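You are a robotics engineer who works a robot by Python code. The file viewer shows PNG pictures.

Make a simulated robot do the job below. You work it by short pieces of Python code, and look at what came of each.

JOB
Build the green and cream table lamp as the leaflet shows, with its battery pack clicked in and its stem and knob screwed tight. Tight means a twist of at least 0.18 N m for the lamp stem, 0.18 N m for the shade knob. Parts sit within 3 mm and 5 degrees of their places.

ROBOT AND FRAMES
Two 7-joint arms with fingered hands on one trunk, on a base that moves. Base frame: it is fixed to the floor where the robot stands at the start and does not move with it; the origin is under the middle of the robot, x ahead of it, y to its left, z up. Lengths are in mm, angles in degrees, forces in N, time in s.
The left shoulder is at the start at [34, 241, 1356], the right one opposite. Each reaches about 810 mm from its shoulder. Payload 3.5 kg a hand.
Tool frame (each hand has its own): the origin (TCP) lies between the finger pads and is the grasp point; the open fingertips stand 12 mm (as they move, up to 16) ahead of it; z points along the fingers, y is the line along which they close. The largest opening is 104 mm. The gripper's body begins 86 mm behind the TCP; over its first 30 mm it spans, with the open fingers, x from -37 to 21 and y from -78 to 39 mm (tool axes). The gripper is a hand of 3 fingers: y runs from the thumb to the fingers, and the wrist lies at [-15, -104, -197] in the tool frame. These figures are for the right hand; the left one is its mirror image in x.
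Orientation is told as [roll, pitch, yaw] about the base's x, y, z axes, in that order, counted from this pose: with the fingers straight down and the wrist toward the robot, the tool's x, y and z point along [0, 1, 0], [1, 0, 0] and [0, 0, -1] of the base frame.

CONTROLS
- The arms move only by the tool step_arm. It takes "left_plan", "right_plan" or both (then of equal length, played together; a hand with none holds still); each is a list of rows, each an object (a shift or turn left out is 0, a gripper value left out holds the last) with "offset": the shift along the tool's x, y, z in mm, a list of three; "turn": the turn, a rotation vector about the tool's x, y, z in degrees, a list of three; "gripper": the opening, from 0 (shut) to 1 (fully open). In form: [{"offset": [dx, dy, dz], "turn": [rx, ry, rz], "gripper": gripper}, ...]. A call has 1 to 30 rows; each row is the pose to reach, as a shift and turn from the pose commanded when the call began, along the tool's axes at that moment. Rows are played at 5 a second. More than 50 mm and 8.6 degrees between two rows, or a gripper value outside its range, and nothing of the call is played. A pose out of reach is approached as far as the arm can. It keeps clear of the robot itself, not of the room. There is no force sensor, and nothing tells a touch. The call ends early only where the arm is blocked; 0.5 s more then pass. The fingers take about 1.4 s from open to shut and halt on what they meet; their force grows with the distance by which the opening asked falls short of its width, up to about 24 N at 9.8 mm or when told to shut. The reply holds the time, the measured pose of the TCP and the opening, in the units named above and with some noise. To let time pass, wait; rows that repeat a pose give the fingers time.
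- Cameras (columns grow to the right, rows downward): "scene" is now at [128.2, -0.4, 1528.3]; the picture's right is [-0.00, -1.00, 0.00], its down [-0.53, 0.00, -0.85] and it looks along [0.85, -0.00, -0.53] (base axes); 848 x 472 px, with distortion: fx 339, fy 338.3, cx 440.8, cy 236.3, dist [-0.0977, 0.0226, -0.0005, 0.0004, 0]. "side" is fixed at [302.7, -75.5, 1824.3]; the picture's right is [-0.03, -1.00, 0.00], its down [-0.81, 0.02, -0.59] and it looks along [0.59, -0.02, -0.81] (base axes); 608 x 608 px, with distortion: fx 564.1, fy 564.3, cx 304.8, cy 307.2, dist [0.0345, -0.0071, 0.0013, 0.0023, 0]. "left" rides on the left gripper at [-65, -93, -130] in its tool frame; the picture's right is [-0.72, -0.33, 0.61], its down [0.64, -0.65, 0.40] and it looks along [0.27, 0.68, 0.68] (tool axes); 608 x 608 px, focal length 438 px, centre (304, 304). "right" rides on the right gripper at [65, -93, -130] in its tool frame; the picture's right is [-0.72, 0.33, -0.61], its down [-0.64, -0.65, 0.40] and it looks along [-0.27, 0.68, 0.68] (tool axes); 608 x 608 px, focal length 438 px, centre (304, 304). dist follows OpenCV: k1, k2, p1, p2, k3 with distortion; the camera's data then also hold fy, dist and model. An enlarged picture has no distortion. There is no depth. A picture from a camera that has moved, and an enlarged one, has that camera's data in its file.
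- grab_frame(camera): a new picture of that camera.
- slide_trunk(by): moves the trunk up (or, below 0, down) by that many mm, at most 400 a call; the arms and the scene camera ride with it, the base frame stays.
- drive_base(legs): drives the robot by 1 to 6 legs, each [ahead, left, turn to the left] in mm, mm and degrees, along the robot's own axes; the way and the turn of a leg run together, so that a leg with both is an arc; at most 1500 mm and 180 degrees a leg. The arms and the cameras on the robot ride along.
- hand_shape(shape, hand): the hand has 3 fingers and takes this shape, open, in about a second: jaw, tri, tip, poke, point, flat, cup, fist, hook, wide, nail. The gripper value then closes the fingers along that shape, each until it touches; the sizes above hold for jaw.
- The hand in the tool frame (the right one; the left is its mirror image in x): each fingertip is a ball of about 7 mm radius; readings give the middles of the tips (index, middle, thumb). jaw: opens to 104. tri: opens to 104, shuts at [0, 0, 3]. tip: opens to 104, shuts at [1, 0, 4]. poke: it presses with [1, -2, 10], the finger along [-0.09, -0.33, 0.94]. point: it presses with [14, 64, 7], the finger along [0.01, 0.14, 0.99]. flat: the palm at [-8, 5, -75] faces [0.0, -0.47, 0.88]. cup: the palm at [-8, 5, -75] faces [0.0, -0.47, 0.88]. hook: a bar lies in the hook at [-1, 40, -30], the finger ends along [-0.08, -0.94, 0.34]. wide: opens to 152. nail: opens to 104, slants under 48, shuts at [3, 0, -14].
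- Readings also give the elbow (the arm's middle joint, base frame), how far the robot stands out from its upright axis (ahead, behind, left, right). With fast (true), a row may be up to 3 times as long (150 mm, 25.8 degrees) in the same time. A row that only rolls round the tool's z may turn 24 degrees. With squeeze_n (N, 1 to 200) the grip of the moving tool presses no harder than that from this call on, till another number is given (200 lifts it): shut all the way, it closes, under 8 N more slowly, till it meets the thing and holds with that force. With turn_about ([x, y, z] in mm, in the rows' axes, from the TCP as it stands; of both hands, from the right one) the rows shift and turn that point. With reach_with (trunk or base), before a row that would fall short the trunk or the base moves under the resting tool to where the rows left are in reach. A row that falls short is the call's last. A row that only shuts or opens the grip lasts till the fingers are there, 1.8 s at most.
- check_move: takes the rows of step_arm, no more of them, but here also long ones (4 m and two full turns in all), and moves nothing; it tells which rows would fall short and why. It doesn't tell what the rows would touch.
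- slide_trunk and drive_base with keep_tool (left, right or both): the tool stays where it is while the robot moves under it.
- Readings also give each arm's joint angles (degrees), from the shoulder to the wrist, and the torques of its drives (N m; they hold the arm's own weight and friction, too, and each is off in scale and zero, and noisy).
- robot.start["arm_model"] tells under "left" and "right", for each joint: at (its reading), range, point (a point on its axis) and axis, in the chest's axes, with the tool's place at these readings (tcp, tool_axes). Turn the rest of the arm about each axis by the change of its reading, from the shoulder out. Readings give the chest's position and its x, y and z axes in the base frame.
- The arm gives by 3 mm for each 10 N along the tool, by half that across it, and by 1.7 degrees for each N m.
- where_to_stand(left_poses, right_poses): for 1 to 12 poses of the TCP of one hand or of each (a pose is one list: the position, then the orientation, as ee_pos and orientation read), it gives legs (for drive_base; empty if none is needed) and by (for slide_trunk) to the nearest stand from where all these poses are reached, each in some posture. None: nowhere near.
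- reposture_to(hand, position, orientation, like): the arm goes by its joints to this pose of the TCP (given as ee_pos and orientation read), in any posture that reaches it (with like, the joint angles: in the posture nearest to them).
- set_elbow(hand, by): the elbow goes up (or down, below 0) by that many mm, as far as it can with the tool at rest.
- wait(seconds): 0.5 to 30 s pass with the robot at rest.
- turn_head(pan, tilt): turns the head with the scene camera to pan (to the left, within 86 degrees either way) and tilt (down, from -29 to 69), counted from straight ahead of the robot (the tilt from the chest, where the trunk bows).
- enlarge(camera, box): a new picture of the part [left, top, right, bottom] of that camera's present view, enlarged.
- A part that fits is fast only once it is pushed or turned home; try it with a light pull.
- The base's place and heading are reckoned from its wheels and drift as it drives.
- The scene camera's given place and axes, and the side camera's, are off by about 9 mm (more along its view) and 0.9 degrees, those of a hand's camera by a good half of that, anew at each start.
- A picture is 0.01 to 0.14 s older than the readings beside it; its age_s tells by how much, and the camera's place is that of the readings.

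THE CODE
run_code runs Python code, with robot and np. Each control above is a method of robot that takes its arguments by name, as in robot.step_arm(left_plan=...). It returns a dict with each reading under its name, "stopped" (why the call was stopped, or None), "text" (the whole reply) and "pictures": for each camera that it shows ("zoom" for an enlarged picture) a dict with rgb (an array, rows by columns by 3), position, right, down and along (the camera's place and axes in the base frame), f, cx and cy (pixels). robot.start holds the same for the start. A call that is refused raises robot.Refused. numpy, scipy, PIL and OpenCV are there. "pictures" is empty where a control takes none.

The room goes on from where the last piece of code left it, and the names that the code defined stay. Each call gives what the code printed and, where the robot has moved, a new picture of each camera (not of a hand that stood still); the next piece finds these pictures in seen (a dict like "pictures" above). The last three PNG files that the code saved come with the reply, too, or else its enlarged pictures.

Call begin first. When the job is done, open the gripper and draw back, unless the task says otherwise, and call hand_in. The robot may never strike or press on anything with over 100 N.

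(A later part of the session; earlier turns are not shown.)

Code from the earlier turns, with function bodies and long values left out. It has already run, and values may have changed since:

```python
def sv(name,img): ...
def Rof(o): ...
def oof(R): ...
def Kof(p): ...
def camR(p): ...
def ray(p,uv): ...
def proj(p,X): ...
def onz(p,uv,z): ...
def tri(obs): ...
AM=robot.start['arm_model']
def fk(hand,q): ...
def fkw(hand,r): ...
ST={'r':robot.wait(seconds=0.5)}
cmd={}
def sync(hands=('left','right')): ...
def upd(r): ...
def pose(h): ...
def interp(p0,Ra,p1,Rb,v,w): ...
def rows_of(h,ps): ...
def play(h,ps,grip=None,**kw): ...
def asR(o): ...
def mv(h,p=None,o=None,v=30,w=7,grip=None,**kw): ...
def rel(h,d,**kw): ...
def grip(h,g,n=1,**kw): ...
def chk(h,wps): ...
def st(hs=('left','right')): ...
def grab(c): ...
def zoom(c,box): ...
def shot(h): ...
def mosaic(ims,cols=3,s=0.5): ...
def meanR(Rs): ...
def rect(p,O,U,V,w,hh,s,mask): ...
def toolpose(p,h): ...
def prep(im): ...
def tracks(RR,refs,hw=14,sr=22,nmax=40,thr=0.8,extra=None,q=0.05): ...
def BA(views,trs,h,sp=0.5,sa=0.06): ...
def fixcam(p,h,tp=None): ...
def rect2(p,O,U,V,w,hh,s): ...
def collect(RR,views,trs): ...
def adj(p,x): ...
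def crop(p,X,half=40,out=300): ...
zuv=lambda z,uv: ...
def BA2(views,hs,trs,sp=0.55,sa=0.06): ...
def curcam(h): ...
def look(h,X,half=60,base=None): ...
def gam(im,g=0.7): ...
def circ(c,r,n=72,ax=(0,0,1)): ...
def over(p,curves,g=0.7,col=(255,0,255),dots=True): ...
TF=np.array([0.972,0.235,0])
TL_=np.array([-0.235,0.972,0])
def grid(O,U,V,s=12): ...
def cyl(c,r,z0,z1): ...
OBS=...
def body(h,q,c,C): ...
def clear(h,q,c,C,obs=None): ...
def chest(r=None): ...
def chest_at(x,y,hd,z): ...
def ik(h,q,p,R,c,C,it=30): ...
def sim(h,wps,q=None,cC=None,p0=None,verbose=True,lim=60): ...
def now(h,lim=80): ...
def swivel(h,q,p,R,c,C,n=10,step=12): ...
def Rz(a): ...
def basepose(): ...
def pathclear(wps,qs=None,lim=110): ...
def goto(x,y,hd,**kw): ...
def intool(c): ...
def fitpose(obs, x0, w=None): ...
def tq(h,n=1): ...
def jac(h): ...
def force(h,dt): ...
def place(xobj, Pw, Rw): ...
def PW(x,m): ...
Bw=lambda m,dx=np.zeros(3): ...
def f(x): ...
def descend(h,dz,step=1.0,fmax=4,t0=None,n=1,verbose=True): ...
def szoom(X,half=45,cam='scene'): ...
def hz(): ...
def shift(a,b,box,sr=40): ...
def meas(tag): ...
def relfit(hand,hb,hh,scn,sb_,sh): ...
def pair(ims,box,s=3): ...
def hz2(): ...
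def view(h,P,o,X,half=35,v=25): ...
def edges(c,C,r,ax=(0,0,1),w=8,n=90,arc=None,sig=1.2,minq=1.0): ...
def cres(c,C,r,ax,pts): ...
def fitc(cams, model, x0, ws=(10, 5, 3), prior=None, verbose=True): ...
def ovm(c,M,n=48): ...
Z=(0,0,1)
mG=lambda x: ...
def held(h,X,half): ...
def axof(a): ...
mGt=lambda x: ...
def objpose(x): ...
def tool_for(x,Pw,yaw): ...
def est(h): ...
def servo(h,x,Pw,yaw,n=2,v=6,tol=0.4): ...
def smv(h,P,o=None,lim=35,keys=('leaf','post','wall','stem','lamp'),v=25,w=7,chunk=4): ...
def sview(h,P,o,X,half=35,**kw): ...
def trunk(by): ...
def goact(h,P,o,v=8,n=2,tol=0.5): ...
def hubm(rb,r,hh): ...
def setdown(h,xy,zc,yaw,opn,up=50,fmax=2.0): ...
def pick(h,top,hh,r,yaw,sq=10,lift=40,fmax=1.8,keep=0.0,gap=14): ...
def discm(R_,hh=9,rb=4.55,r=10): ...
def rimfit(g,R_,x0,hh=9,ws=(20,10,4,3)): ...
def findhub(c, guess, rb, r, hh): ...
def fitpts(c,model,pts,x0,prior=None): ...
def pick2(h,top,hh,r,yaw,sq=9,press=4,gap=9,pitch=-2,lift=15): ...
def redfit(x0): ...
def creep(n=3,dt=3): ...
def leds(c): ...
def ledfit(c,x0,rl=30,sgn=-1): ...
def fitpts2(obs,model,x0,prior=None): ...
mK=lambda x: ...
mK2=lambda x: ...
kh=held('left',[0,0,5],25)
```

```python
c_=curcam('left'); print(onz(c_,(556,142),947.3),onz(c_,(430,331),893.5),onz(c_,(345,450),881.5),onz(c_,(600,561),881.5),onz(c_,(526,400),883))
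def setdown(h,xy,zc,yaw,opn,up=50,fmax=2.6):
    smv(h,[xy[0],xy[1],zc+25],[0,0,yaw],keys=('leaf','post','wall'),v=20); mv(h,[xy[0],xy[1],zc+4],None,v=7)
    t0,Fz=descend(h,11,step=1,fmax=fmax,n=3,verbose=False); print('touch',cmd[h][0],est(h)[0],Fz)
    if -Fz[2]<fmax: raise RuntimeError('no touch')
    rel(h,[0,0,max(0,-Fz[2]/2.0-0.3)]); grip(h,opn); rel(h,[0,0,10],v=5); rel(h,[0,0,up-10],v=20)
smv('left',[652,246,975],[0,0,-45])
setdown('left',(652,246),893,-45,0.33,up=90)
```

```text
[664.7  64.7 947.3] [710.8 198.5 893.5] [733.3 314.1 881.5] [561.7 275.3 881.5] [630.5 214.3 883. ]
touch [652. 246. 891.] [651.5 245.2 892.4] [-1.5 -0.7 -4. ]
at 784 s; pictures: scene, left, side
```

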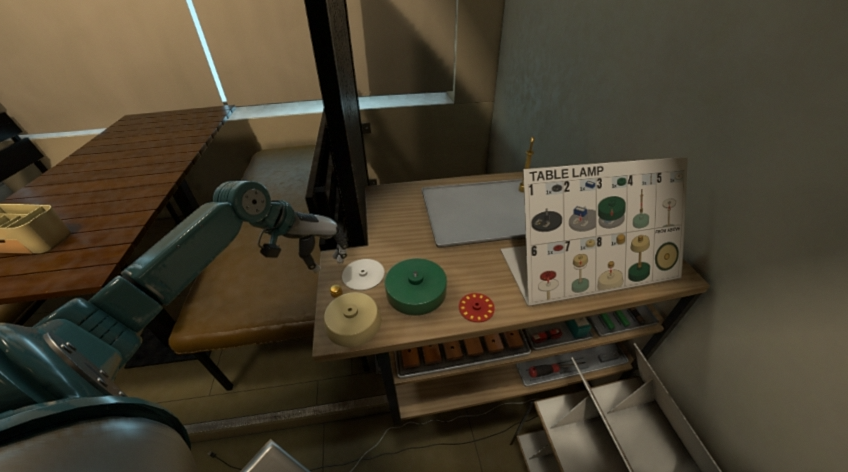

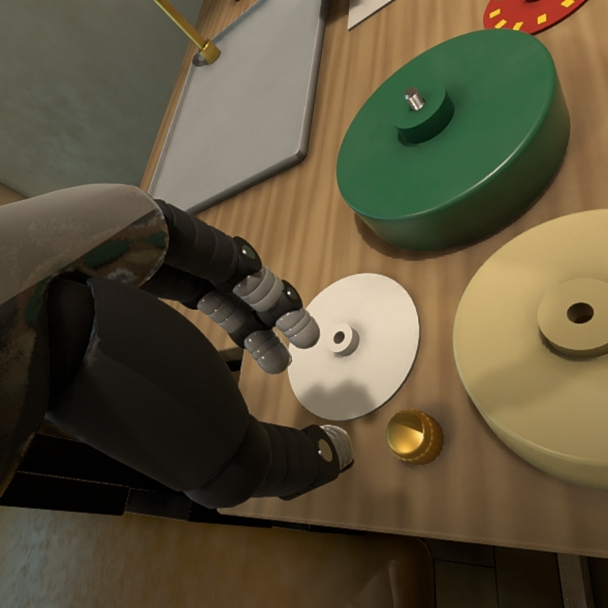

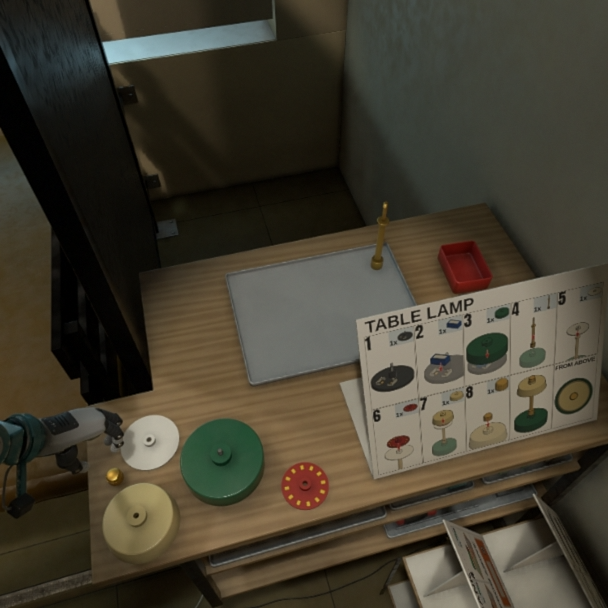

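```python
rg=np.array(AM['left']['range'])
ob2={k:OBS[k] for k in('leaf','post')}
res=[]
for (x,y,hd) in [(60,0,-25),(100,0,-25),(100,0,-10),(140,0,-10),(140,-30,-10),(180,0,0),(140,30,0),(180,-30,0)]:
  for z in (1380,1450):
    c,C=chest_at(x,y,hd,z); P=np.array([668,63,1085.])
    q0,e=ik('left',[30,45,-20,95,45,-75,0],P,Rof([0,0,-25]),c,C,80); out=[]
    for sg in (1,-1):
        q=q0.copy(); last=-25
        for yw in np.arange(-25+5*sg,-25+sg*130,5*sg):
            q,e=ik('left',q,P,Rof([0,0,yw]),c,C); m=np.minimum(q-rg[:,0],rg[:,1]-q)
            cl=min(v[0] for v in clear('left',q,c,C,ob2).values())
            if e>1 or m.min()<6 or q[3]<25 or cl<50 or q[1]>80 or q[5]>-20: break
            last=yw; ql=q
        out.append((int(last),np.round(ql).astype(int).tolist(),cl))
    print(x,y,hd,z,out[0][0]-out[1][0],out)
```

```text
60 0 -25 1380 140 [(25, [37, 24, -24, 99, 0, -107, 64], 130), (-115, [58, 34, -30, 54, 82, -98, -84], 46)]
60 0 -25 1450 170 [(55, [37, 10, -19, 76, -19, -108, 84], 131), (-115, [57, 30, -34, 39, 81, -90, -95], 46)]
100 0 -25 1380 130 [(15, [30, 28, -24, 111, 4, -108, 60], 134), (-115, [49, 40, -29, 71, 86, -96, -75], 46)]
100 0 -25 1450 155 [(40, [27, 14, -21, 95, -16, -108, 74], 129), (-115, [46, 37, -34, 61, 85, -88, -84], 46)]
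100 0 -10 1380 145 [(30, [44, 7, -35, 89, -7, -107, 65], 129), (-115, [67, 15, -40, 41, 79, -96, -89], 46)]
100 0 -10 1450 195 [(85, [57, -14, -19, 34, -26, -107, 112], 126), (-110, [65, 11, -41, 27, 78, -86, -96], 53)]
140 0 -10 1380 135 [(20, [38, 11, -36, 103, -4, -108, 59], 132), (-115, [59, 22, -40, 63, 82, -96, -77], 46)]
140 0 -10 1450 165 [(50, [34, -3, -31, 81, -24, -108, 80], 130), (-115, [56, 19, -44, 51, 81, -89, -87], 46)]
140 -30 -10 1380 135 [(20, [36, 15, -34, 106, -1, -108, 58], 132), (-115, [57, 25, -38, 65, 83, -98, -79], 46)]
140 -30 -10 1450 165 [(50, [32, 1, -29, 86, -23, -108, 77], 130), (-115, [55, 22, -43, 53, 82, -90, -89], 46)]
180 0 0 1380 135 [(20, [39, 3, -44, 101, -6, -108, 58], 132), (-115, [61, 12, -45, 62, 81, -96, -77], 46)]
180 0 0 1450 170 [(55, [34, -12, -37, 76, -28, -109, 83], 131), (-115, [58, 9, -50, 50, 81, -89, -87], 46)]
140 30 0 1380 150 [(35, [46, -8, -43, 79, -13, -108, 70], 129), (-115, [70, -1, -45, 34, 78, -94, -89], 46)]
140 30 0 1450 155 [(50, [43, -16, -37, 60, -24, -100, 83], 130), (-105, [64, -1, -46, 28, 77, -82, -89], 57)]
180 -30 0 1380 135 [(20, [37, 7, -41, 105, -4, -108, 57], 132), (-115, [60, 15, -44, 64, 82, -98, -78], 46)]
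180 -30 0 1450 170 [(55, [32, -8, -35, 81, -27, -109, 80], 131), (-115, [57, 13, -49, 52, 82, -90, -88], 46)]
at 784 s; pictures: none, as the robot has not moved
```

```python
import inspect
st()
print(OBS.keys())
```

```text
left [651.1 246.7 982.5] [  0.2   0.3 -44.9] open 35.2 q [  2.1  54.5  10.2  89.7  69.8 -63.9 -26.9] elb [ 320.7  406.  1160.7] err [-0.9  0.7 -0.2]
right [ 312.5 -424.6 1218.2] [  0.1 -17.9 -18. ] open 103.6 q [ 39.8  59.1 -16.9 140.5  48.9 -86.8  44.2] elb [ -44.6 -513.  1220. ] err [ 1.5 -0.5 -1.5]
base [39.1, 0.9, -26.9] chest [56.5, -8.9, 1333.2] out [505.0, 240.0, 590.0, 571.0] t 784.5
dict_keys(['leaf', 'post', 'wall', 'table', 'stem', 'lamp', 'pshade'])
at 784 s; pictures: none, as the robot has not moved
```

```python
a=grab('scene'); b=grab('side')
sv('scene',a['rgb']); sv('side',b['rgb'])
for k,v in OBS.items(): print(k, type(v), (np.round(np.min(v,0)),np.round(np.max(v,0))) if hasattr(v,'shape') else v)
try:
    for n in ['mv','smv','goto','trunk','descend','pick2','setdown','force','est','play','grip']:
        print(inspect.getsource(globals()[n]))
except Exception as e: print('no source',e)
print(robot.start['arm_model']['left'])
```

```text
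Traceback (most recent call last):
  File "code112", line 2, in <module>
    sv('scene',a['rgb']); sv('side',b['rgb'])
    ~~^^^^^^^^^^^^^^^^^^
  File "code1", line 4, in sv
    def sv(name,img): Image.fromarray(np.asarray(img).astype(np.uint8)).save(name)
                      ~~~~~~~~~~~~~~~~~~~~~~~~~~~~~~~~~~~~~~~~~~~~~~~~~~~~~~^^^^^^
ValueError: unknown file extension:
at 784 s; pictures: none, as the robot has not moved
```

```python
sv('scene.png',a['rgb']); sv('side.png',b['rgb'])
for k,v in OBS.items(): print(k, type(v), (np.round(np.min(v,0)),np.round(np.max(v,0))) if hasattr(v,'shape') else v)
import dis
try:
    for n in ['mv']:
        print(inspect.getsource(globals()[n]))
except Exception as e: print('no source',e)
print(robot.start['arm_model']['left'])
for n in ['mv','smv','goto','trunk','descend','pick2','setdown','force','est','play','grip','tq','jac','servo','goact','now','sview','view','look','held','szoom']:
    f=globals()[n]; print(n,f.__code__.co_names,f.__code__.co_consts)
```

```text
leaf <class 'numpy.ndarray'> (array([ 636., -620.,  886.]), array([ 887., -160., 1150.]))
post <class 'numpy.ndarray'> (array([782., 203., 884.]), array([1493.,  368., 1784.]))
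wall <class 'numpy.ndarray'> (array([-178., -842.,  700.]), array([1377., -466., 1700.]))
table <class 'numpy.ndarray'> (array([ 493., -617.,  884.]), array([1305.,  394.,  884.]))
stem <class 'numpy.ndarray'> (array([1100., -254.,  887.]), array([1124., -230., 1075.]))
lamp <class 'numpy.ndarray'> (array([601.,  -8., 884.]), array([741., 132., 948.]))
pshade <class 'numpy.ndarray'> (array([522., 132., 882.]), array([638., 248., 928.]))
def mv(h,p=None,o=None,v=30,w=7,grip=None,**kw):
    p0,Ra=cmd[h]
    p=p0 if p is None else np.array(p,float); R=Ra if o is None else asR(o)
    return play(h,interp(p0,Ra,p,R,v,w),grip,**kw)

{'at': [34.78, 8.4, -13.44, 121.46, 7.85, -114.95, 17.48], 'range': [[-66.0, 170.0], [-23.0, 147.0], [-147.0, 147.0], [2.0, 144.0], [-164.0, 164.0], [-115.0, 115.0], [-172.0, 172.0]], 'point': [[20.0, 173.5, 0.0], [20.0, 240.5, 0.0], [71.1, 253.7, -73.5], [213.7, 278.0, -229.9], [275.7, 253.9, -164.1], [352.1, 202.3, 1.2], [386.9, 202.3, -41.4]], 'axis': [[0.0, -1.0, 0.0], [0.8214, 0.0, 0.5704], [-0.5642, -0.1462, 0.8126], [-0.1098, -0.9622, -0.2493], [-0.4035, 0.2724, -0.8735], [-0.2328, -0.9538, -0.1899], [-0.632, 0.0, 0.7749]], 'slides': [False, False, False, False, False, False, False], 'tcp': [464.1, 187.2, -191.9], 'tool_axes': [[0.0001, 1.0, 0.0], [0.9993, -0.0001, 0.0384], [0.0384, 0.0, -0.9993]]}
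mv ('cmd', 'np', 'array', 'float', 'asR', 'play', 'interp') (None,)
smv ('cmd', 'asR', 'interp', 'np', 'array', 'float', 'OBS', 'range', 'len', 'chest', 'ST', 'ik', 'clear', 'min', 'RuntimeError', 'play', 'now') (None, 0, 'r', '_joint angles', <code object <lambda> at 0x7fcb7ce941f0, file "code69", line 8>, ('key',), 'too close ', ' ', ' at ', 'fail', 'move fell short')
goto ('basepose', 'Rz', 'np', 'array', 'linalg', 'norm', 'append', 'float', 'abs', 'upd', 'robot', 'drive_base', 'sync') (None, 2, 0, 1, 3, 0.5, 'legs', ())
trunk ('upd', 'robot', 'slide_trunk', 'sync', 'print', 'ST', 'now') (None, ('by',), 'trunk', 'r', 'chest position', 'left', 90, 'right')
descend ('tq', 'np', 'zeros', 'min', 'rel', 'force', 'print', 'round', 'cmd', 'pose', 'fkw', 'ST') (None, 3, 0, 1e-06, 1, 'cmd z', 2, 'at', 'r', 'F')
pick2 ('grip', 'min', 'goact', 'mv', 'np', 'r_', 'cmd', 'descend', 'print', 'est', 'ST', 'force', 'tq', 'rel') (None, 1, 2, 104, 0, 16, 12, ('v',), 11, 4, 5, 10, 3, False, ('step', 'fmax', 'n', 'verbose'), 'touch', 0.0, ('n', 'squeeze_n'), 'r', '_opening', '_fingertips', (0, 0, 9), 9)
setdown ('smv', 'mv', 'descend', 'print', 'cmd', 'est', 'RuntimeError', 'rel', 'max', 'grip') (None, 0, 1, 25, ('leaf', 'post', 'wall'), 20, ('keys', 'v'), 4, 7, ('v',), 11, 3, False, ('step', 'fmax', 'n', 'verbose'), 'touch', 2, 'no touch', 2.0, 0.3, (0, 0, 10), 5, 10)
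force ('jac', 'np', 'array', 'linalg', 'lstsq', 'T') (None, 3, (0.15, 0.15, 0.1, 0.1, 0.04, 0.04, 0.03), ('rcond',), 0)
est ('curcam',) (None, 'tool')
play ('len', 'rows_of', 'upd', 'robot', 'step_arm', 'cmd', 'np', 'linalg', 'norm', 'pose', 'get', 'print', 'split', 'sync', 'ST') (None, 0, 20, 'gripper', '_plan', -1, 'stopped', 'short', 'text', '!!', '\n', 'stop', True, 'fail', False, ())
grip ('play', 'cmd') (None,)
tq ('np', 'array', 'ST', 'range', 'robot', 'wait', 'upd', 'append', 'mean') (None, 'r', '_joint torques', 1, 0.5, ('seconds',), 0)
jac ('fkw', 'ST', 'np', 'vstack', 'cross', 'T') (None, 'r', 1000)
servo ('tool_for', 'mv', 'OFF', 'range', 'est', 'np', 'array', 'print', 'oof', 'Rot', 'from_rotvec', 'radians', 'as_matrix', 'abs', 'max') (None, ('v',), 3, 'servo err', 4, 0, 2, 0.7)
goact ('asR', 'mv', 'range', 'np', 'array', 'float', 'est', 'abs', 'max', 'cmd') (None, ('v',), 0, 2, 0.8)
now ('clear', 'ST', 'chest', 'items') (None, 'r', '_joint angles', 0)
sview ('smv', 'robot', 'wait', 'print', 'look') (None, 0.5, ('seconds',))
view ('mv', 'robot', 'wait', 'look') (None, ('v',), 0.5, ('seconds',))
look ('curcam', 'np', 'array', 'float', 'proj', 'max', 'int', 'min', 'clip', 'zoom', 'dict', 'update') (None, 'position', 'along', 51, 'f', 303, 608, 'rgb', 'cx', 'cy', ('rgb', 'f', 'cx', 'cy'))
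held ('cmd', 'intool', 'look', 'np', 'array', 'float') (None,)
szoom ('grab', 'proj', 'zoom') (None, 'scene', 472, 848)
at 784 s; pictures: scene.png, side.png
```

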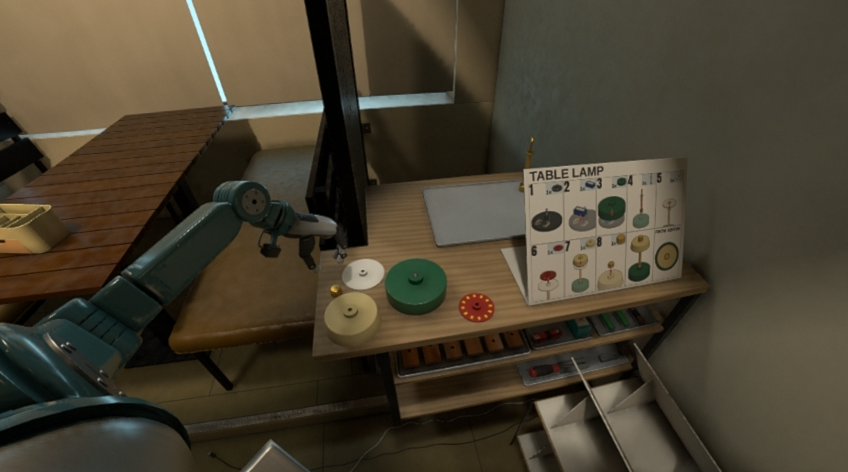

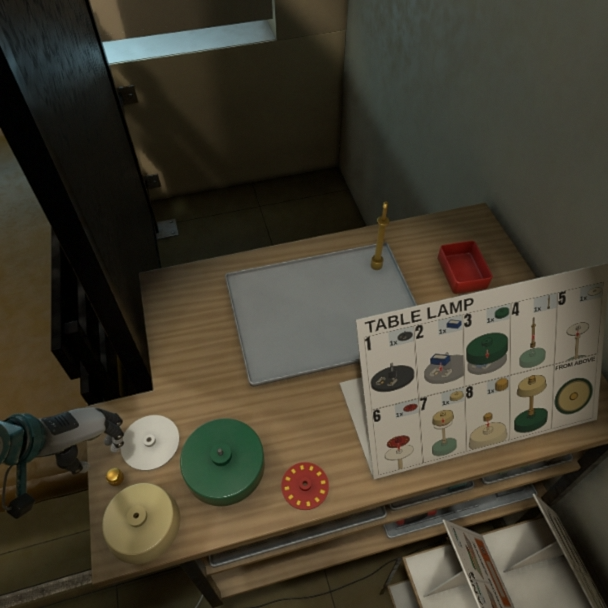

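```python
z1=zoom('side',[330,180,440,290]); sv('z1.png',gam(z1['rgb']))
z2=zoom('side',[350,260,608,518]); sv('z2.png',gam(z2['rgb']))
```

```text
at 784 s; pictures: z1.png, z2.png
```

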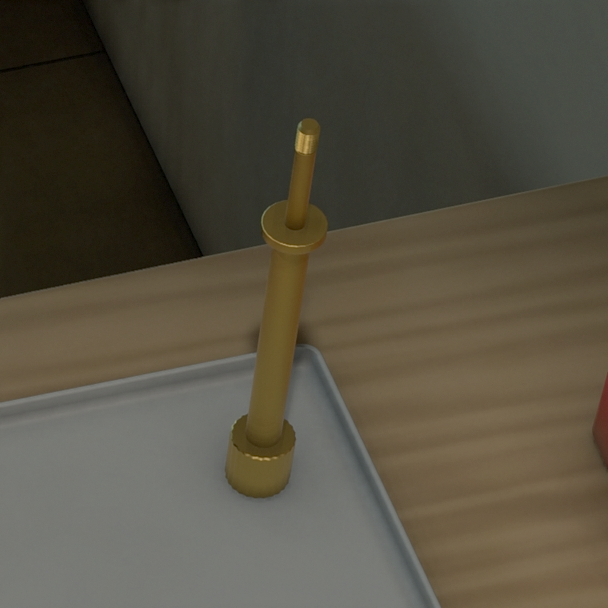

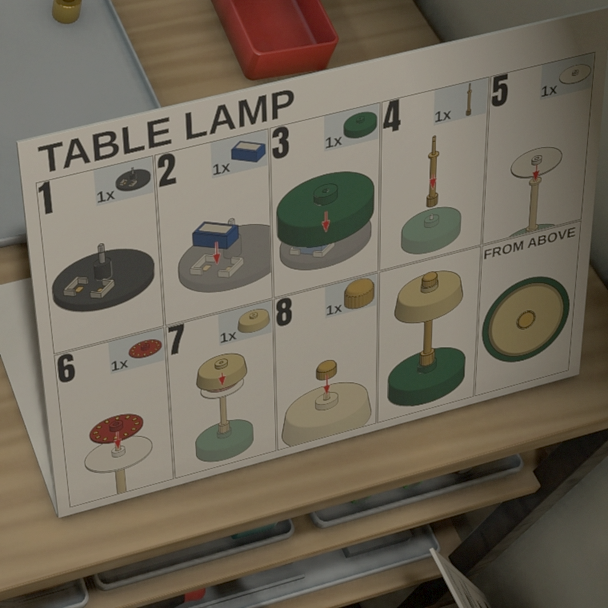

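```python
sync()
print(smv('left',[655,200,1065],[0,0,-40]))
print(smv('left',[700,40,1065],[0,0,-35]))
trunk(148); st()
pathclear([(40,0,-64)])
```

```text
{}
{}
trunk [45.1, -1.8, 1477.6] {} {}
left [ 700.    39.4 1212. ] [ -0.3  -0.1 -34.9] open 35.2 q [ 42.3  35.7 -19.6  85.4  40.8 -78.6   6. ] elb [ 413.9  270.1 1308.7] err [0. 0. 0.]
right [ 311.7 -424.5 1365.3] [  0.1 -17.8 -18. ] open 103.6 q [ 40.   57.3 -18.9 137.5  48.3 -86.8  42.6] elb [ -42.9 -505.5 1362.9] err [0. 0. 0.]
base [39.1, 0.9, -26.9] chest [45.1, -1.8, 1477.6] out [632.0, 240.0, 480.0, 566.0] t 790.3
[ 40.   0. -64.] {} L tcp [ 590.5 -368.3 1213.4]
at 790 s; pictures: scene, right, left, side
```

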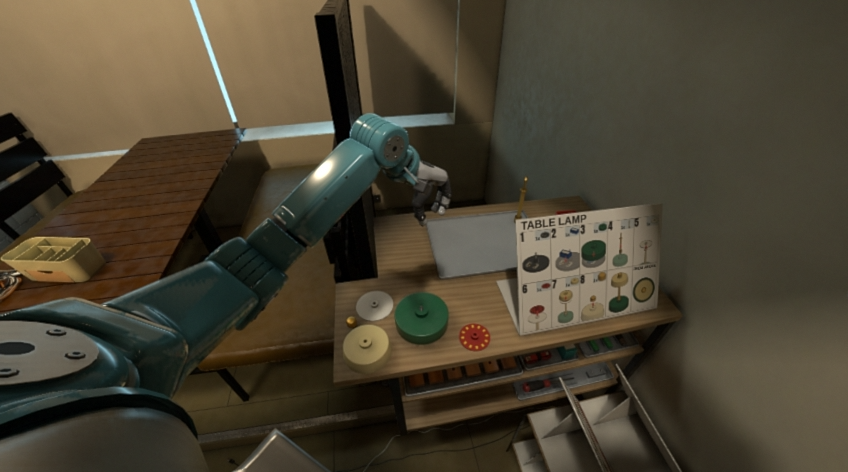

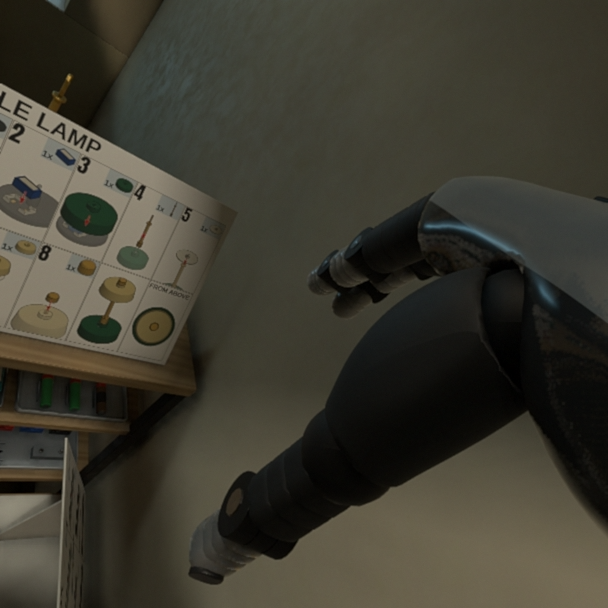

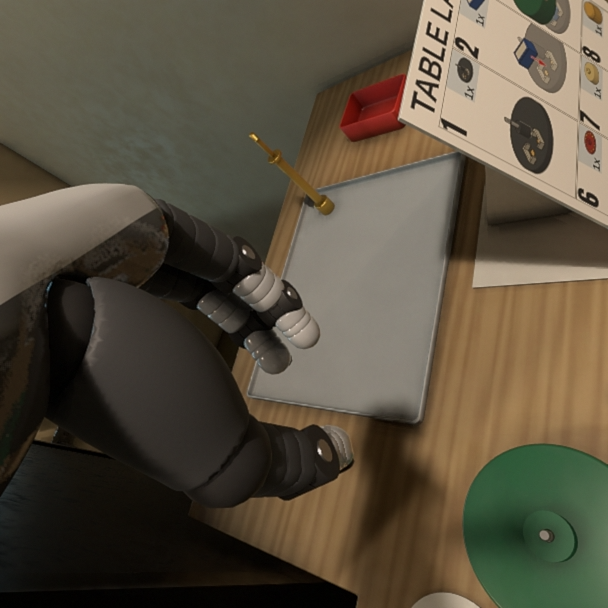

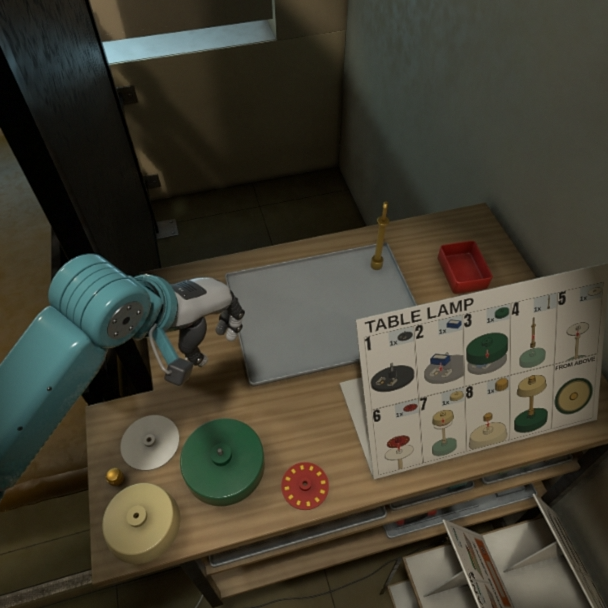

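```python
goto(40,0,-64)
print(smv('left',[735,-245,1212],[0,0,-62])); st()
pathclear([(310,-5,-64)])
```

```text
{}
left [ 733.7 -247.4 1212.1] [  0.   -0.1 -62.1] open 35.2 q [ 34.9  50.6  -6.9  75.8  51.4 -73.   -5. ] elb [ 532.8   66.9 1334.7] err [-1.3 -2.4  0.1]
right [   0.1 -501.2 1367.1] [  0.2 -18.  -55.2] open 103.6 q [ 40.   57.4 -18.9 137.5  48.3 -86.8  42.5] elb [-335.3 -350.9 1363.3] err [-0.8  1.6  0.6]
base [41.5, 0.5, -64.0] chest [44.1, -2.5, 1477.0] out [586.0, 240.0, 568.0, 566.0] t 795.0
[310.  -5. -64.] {'l:leaf': (105, 'fing'), 'l:post': (75, 'up')} L tcp [1003.1 -252.8 1212.6]
at 795 s; pictures: scene, right, left, side
```

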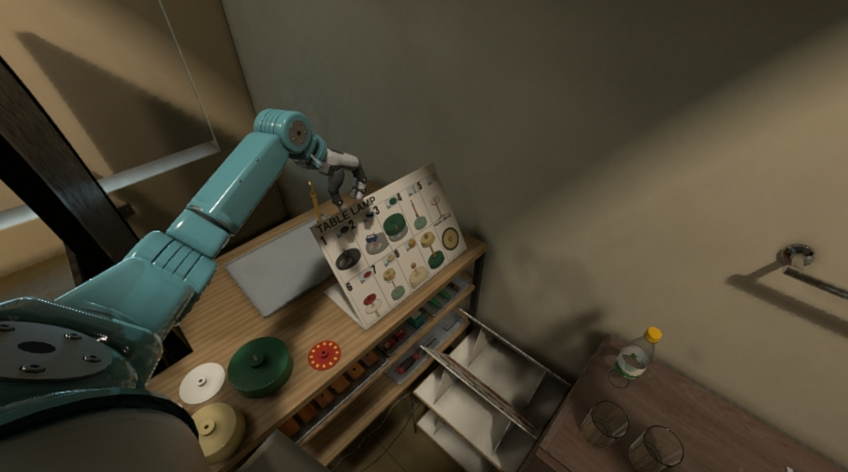

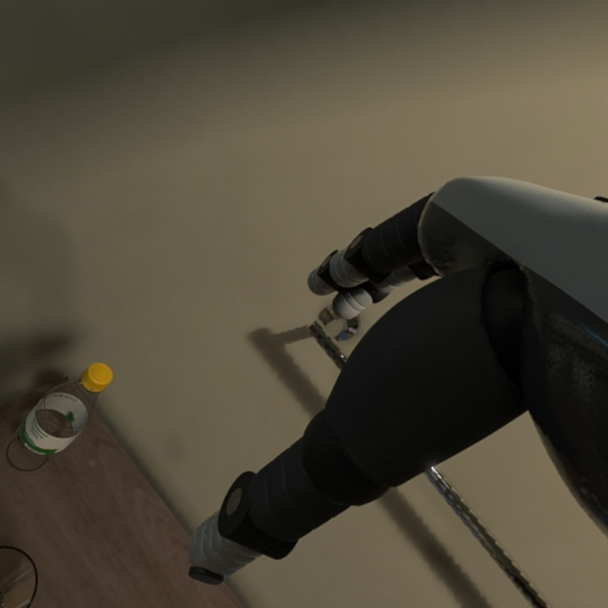

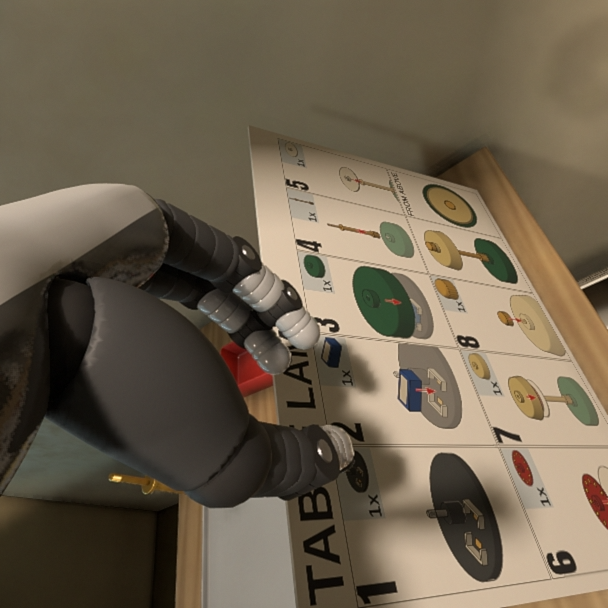

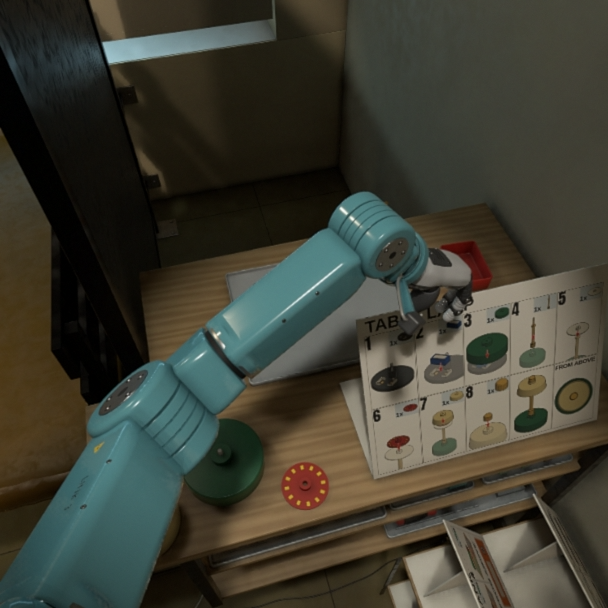

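```python
L=OBS['leaf']; print(L.shape); print(np.round(L[L[:,2]>1120]))
c=curcam('left'); s_=grab('side'); s2=grab('scene')
print(onz(c,(250,127),1150), onz(s_,(357,318),1150))
```

```text
(1286, 3)
[[ 773. -162. 1130.]
 [ 775. -174. 1130.]
 [ 778. -186. 1130.]
 [ 781. -197. 1130.]
 [ 784. -209. 1130.]
 [ 787. -220. 1130.]
 [ 789. -232. 1130.]
 [ 792. -243. 1130.]
 [ 795. -255. 1130.]
 [ 798. -266. 1130.]
 [ 801. -278. 1130.]
 [ 803. -290. 1130.]
 [ 806. -301. 1130.]
 [ 809. -313. 1130.]
 [ 812. -324. 1130.]
 [ 815. -336. 1130.]
 [ 817. -347. 1130.]
 [ 820. -359. 1130.]
 [ 823. -371. 1130.]
 [ 826. -382. 1130.]
 [ 829. -394. 1130.]
 [ 831. -405. 1130.]
 [ 834. -417. 1130.]
 [ 837. -428. 1130.]
 [ 840. -440. 1130.]
 [ 842. -451. 1130.]
 [ 845. -463. 1130.]
 [ 848. -475. 1130.]
 [ 851. -486. 1130.]
 [ 854. -498. 1130.]
 [ 856. -509. 1130.]
 [ 859. -521. 1130.]
 [ 862. -532. 1130.]
 [ 865. -544. 1130.]
 [ 868. -555. 1130.]
 [ 870. -567. 1130.]
 [ 873. -579. 1130.]
 [ 876. -590. 1130.]
 [ 778. -161. 1140.]
 [ 781. -173. 1140.]
 [ 784. -184. 1140.]
 [ 787. -196. 1140.]
 [ 789. -207. 1140.]
 [ 792. -219. 1140.]
 [ 795. -231. 1140.]
 [ 798. -242. 1140.]
 [ 801. -254. 1140.]
 [ 803. -265. 1140.]
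 [ 806. -277. 1140.]
 [ 809. -288. 1140.]
 [ 812. -300. 1140.]
 [ 815. -311. 1140.]
 [ 817. -323. 1140.]
 [ 820. -335. 1140.]
 [ 823. -346. 1140.]
 [ 826. -358. 1140.]
 [ 829. -369. 1140.]
 [ 831. -381. 1140.]
 [ 834. -392. 1140.]
 [ 837. -404. 1140.]
 [ 840. -416. 1140.]
 [ 843. -427. 1140.]
 [ 845. -439. 1140.]
 [ 848. -450. 1140.]
 [ 851. -462. 1140.]
 [ 854. -473. 1140.]
 [ 857. -485. 1140.]
 [ 859. -496. 1140.]
 [ 862. -508. 1140.]
 [ 865. -520. 1140.]
 [ 868. -531. 1140.]
 [ 871. -543. 1140.]
 [ 873. -554. 1140.]
 [ 876. -566. 1140.]
 [ 879. -577. 1140.]
 [ 882. -589. 1140.]
 [ 784. -160. 1150.]
 [ 787. -172. 1150.]
 [ 790. -183. 1150.]
 [ 792. -195. 1150.]
 [ 795. -206. 1150.]
 [ 798. -218. 1150.]
 [ 801. -229. 1150.]
 [ 804. -241. 1150.]
 [ 806. -252. 1150.]
 [ 809. -264. 1150.]
 [ 812. -276. 1150.]
 [ 815. -287. 1150.]
 [ 818. -299. 1150.]
 [ 820. -310. 1150.]
 [ 823. -322. 1150.]
 [ 826. -333. 1150.]
 [ 829. -345. 1150.]
 [ 832. -357. 1150.]
 [ 834. -368. 1150.]
 [ 837. -380. 1150.]
 [ 840. -391. 1150.]
 [ 843. -403. 1150.]
 [ 845. -414. 1150.]
 [ 848. -426. 1150.]
 [ 851. -437. 1150.]
 [ 854. -449. 1150.]
 [ 857. -461. 1150.]
 [ 859. -472. 1150.]
 [ 862. -484. 1150.]
 [ 865. -495. 1150.]
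 [ 868. -507. 1150.]
 [ 871. -518. 1150.]
 [ 873. -530. 1150.]
 [ 876. -541. 1150.]
 [ 879. -553. 1150.]
 [ 882. -565. 1150.]
 [ 885. -576. 1150.]
 [ 887. -588. 1150.]
 [ 831. -366. 1127.]
 [ 831. -366. 1139.]
 [ 843. -363. 1127.]
 [ 843. -363. 1139.]
 [ 843. -363. 1150.]
 [ 854. -361. 1127.]
 [ 854. -361. 1139.]
 [ 854. -361. 1150.]
 [ 865. -358. 1127.]
 [ 865. -358. 1139.]
 [ 865. -358. 1150.]
 [ 876. -355. 1127.]
 [ 876. -355. 1139.]
 [ 876. -355. 1150.]]
[ 872.8 -553.6 1150. ] [ 776.1 -164.4 1150. ]
at 795 s; pictures: none, as the robot has not moved
```

```python
goto(310,-5,-64); print(ST['r'].get('stopped')); st(); print(now('left',110),now('right',110))
trunk(-100); st()
for z in (1380,1330,1280):
    print(z); sim('left',[([1040,-235,1120],[0,0,-55]),([1109,-242,1110],[0,0,-45]),([1109,-242,1025],[0,0,-45])],cC=chest_at(310,-5,-64,z),lim=90)
```

```text
None
left [ 997.7 -254.1 1213.4] [  0.1   0.  -62. ] open 35.2 q [ 34.9  50.6  -6.9  75.8  51.3 -73.1  -5. ] elb [ 799.2   57.7 1333.6] err [0. 0. 0.]
right [ 264.7 -509.4 1366.9] [  0.2 -18.  -55.2] open 103.6 q [ 40.   57.3 -18.9 137.5  48.3 -86.8  42.5] elb [ -66.7 -356.6 1364.4] err [0. 0. 0.]
base [306.2, -9.1, -63.9] chest [306.6, -9.9, 1476.0] out [585.0, 240.0, 567.0, 566.0] t 797.5
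{'post': (78, 'up')} {}
trunk [311.3, -15.9, 1380.2] {'post': (75, 'up')} {}
left [ 999.5 -254.1 1114.3] [  0.   0. -62.] open 35.2 q [ 33.6  51.4  -5.5  78.1  51.8 -73.2  -4.3] elb [ 800.9   60.4 1232.6] err [0. 0. 0.]
right [ 265.3 -508.1 1266.7] [  0.2 -18.  -55.2] open 103.6 q [ 39.8  58.  -17.7 139.1  48.5 -87.   43.3] elb [ -68.2 -360.3 1264.9] err [0. 0. 0.]
base [306.3, -9.1, -63.9] chest [311.3, -15.9, 1380.2] out [585.0, 240.0, 570.0, 568.0] t 799.3
1380
[1040, -235, 1120] q [36, 53, -5, 73, 50, -73, -3] elb [812.0, 59.0, 1242.0] e 0.0 {'post': (75, 'up')}
[1109, -242, 1110] q [54, 47, -11, 45, 41, -65, -7] elb [817.0, 1.0, 1274.0] e 0.1 {'stem': (77, 'fing')}
[1109, -242, 1025] q [53, 42, -11, 31, 43, -51, -15] elb [806.0, -19.0, 1259.0] e 0.0 {'stem': (-8, 'fing')}
1330
[1040, -235, 1120] q [41, 55, -4, 76, 51, -79, -1] elb [823.0, 55.0, 1210.0] e 0.0 {'post': (78, 'up'), 'stem': (72, 'fing')}
[1109, -242, 1110] q [58, 50, -11, 51, 42, -72, -5] elb [827.0, 3.0, 1238.0] e 0.0 {'stem': (77, 'fing')}
[1109, -242, 1025] q [51, 47, -10, 45, 43, -61, -8] elb [816.0, 1.0, 1209.0] e 0.0 {'stem': (-8, 'fing')}
1280
[1040, -235, 1120] q [48, 58, -5, 78, 53, -86, 0] elb [835.0, 46.0, 1180.0] e 0.0 {'leaf': (84, 'cam'), 'post': (82, 'up'), 'stem': (51, 'fing')}
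[1109, -242, 1110] q [63, 53, -12, 55, 43, -79, -4] elb [838.0, -0.0, 1205.0] e 0.0 {'stem': (77, 'fing')}
[1109, -242, 1025] q [52, 51, -10, 54, 44, -69, -4] elb [828.0, 9.0, 1169.0] e 0.0 {'stem': (-8, 'fing')}
at 799 s; pictures: scene, right, left, side
```

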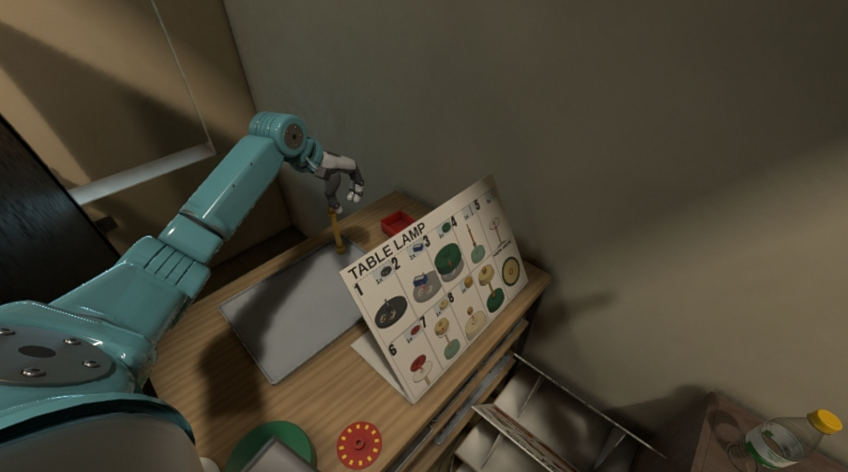

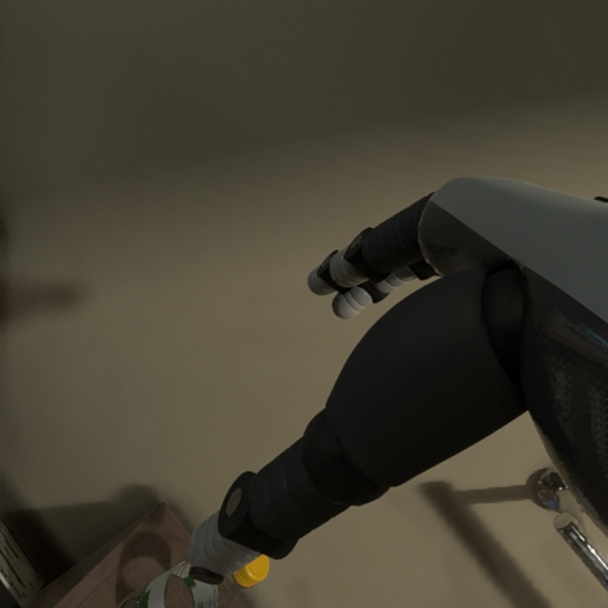

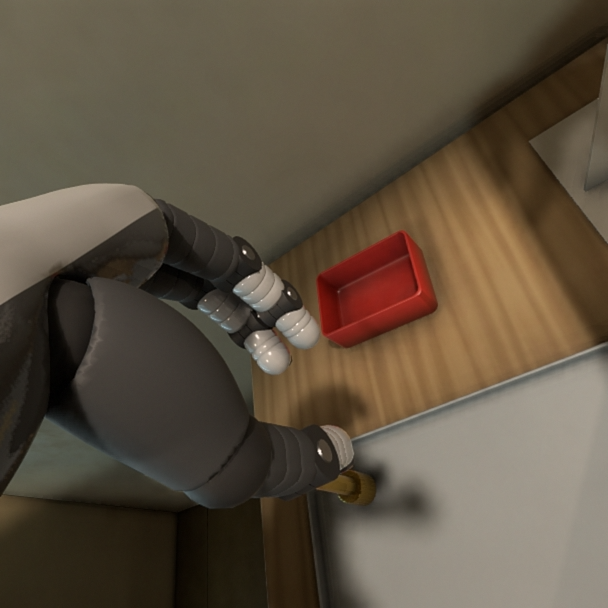

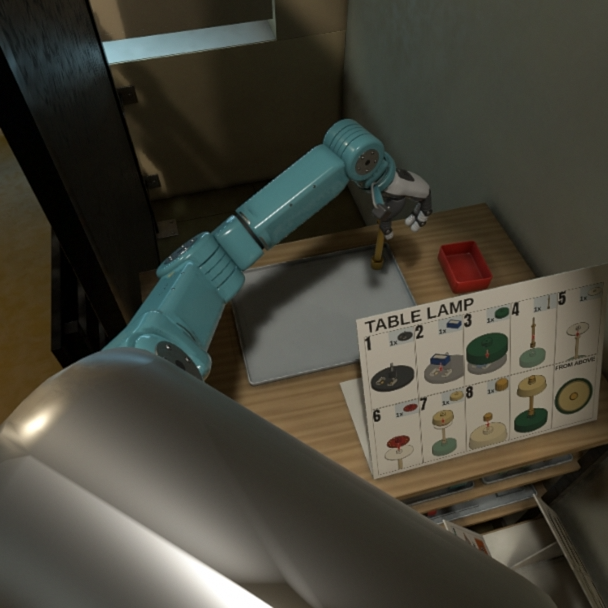

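```python
K=('leaf','post','wall')
smv('left',[1020,-225,1180],[0,0,-55],keys=K)
trunk(-65); 
grip('left',0.75)
X0=np.array([1109,-242,985.])
v1=sview('left',[1060,-190,1110],[0,0,-25],X0,half=105,keys=K); sv('v1.png',gam(v1['rgb']))
v2=sview('left',[1095,-175,1110],[0,0,-60],X0,half=105,keys=K); sv('v2.png',gam(v2['rgb']))
st()
```

```text
trunk [316.1, -24.9, 1312.3] {'post': (62, 'up')} {}
{'post': (62, 'up'), 'stem': (79, 'fing')}
{'post': (73, 'up'), 'stem': (78, 'fing')}
left [1096.  -174.6 1110.8] [ -0.1   0.3 -59.7] open 77.9 q [ 47.1  60.   -2.3  58.3  59.1 -78.2 -22.4] elb [ 831.1   62.  1221.3] err [1.  0.4 0.8]
right [ 266.2 -508.8 1201.2] [  0.2 -17.9 -55.1] open 103.6 q [ 40.7  59.3 -16.5 141.2  49.6 -87.5  44.6] elb [ -68.8 -365.8 1202.2] err [ 1.6 -0.4 -1.5]
base [306.4, -9.1, -63.9] chest [315.3, -24.8, 1312.3] out [568.0, 240.0, 694.0, 571.0] t 806.8
at 807 s; pictures: scene, right, left, side, v1.png, v2.png
```

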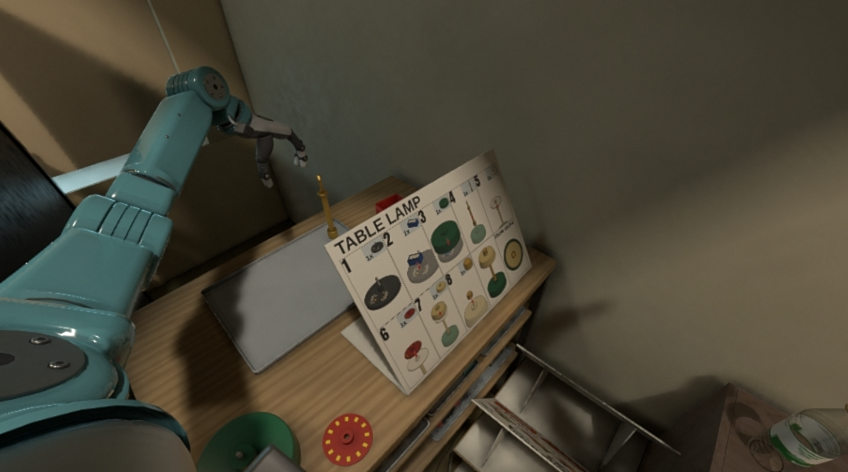

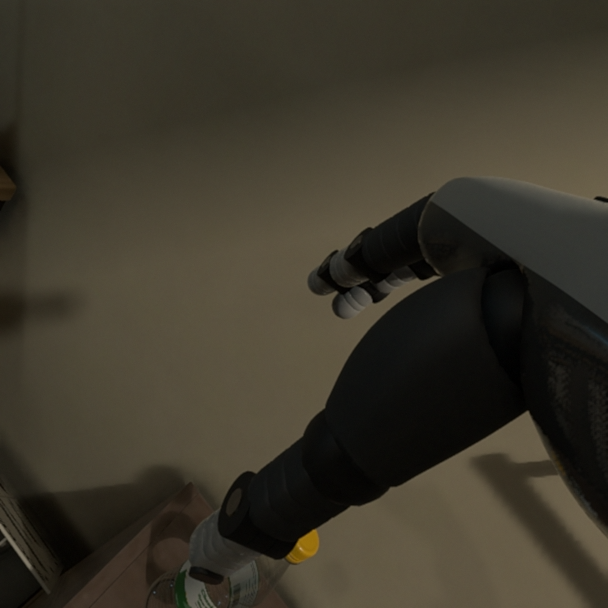

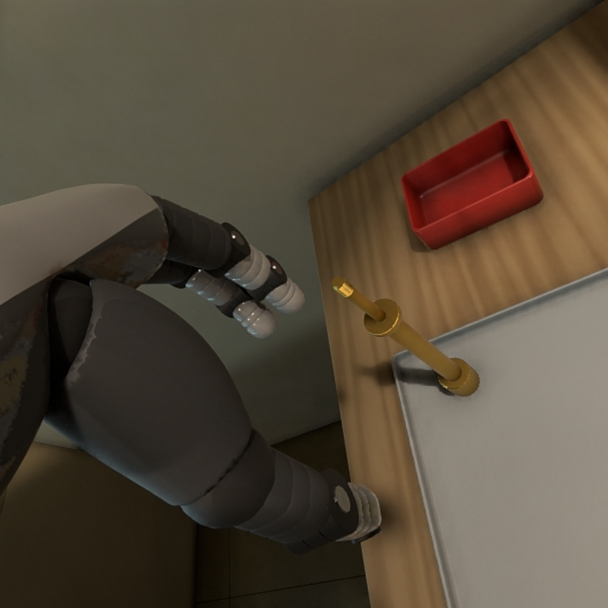

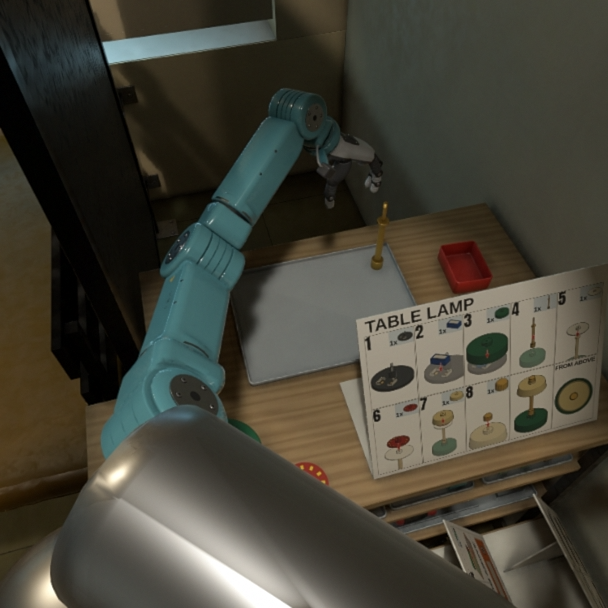

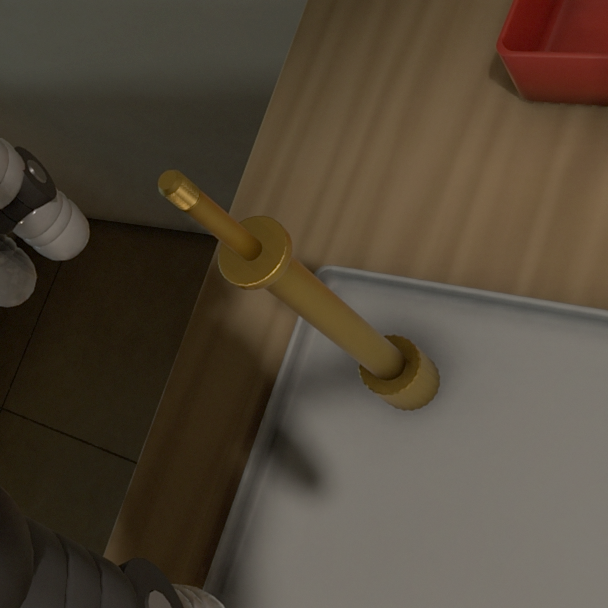

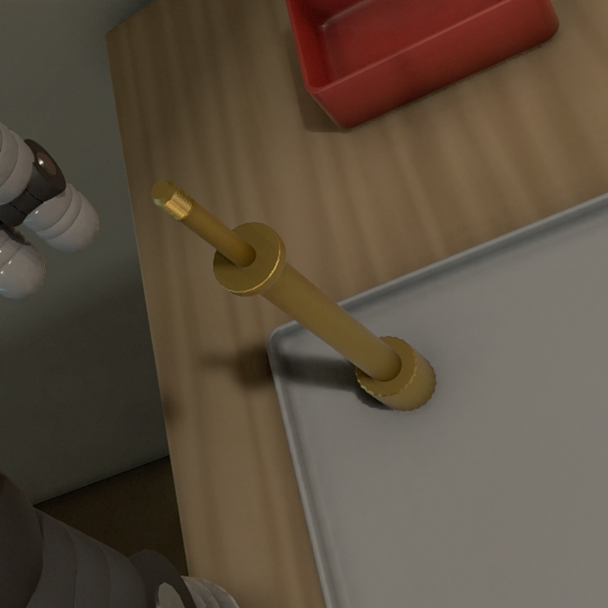

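```python
print(v1['position'],v2['position'])
for a_,b_ in [((170,182),(164,193)),((252,250),(247,257)),((389,366),(385,366))]:
    print(tri([(v1,a_),(v2,b_)]))
```

```text
[ 947.  -210.  1234.8] [ 990.8 -126.8 1236.2]
(array([1111.2, -245.1, 1069.4]), array([0.4, 0.4]))
(array([1111. , -245.2, 1022.6]), array([0.4, 0.4]))
(array([1111. , -244.7,  907. ]), array([0.1, 0.1]))
at 807 s; pictures: none, as the robot has not moved
```

```python
mSt=lambda x:[(np.r_[x[:2],x[2]],x[3],Z,'far'),(np.r_[x[:2],x[2]-x[4]],x[3],Z,'near'),(np.r_[x[:2],x[5]],x[6],Z,None),(np.r_[x[:2],x[7]],x[6],Z,'near'),(np.r_[x[:2],x[8]],4.0,Z,'far')]
xs_=fitc([v1,v2],mSt,[1111,-245,1022.6,12,3,907,13,885,1069.4],ws=(5,3,3))
v3=sview('left',[1075,-165,1060],[0,0,-55],np.array([1111,-245,1035.]),half=35,keys=K)
v4=look('left',[1111,-245,905],35)
M=mSt(xs_)+[(np.r_[xs_[:3]],xs_[3],Z,None)]
sv('v1.png',ovm(v1,M,24)); sv('v3.png',ovm(v3,M,24)); sv('v4.png',ovm(v4,M,24))
```

```text
fit [1111.42, -245.15, 1022.04, 12.36, -1.38, 907.04, 12.68, 882.81, 1069.66] n [[33, 19, 75, 43, 43], [35, 31, 70, 39, 42]] med 0.52
{'post': (36, 'up'), 'stem': (34, 'fing')}
at 809 s; pictures: scene, left, side, v1.png, v3.png, v4.png
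```

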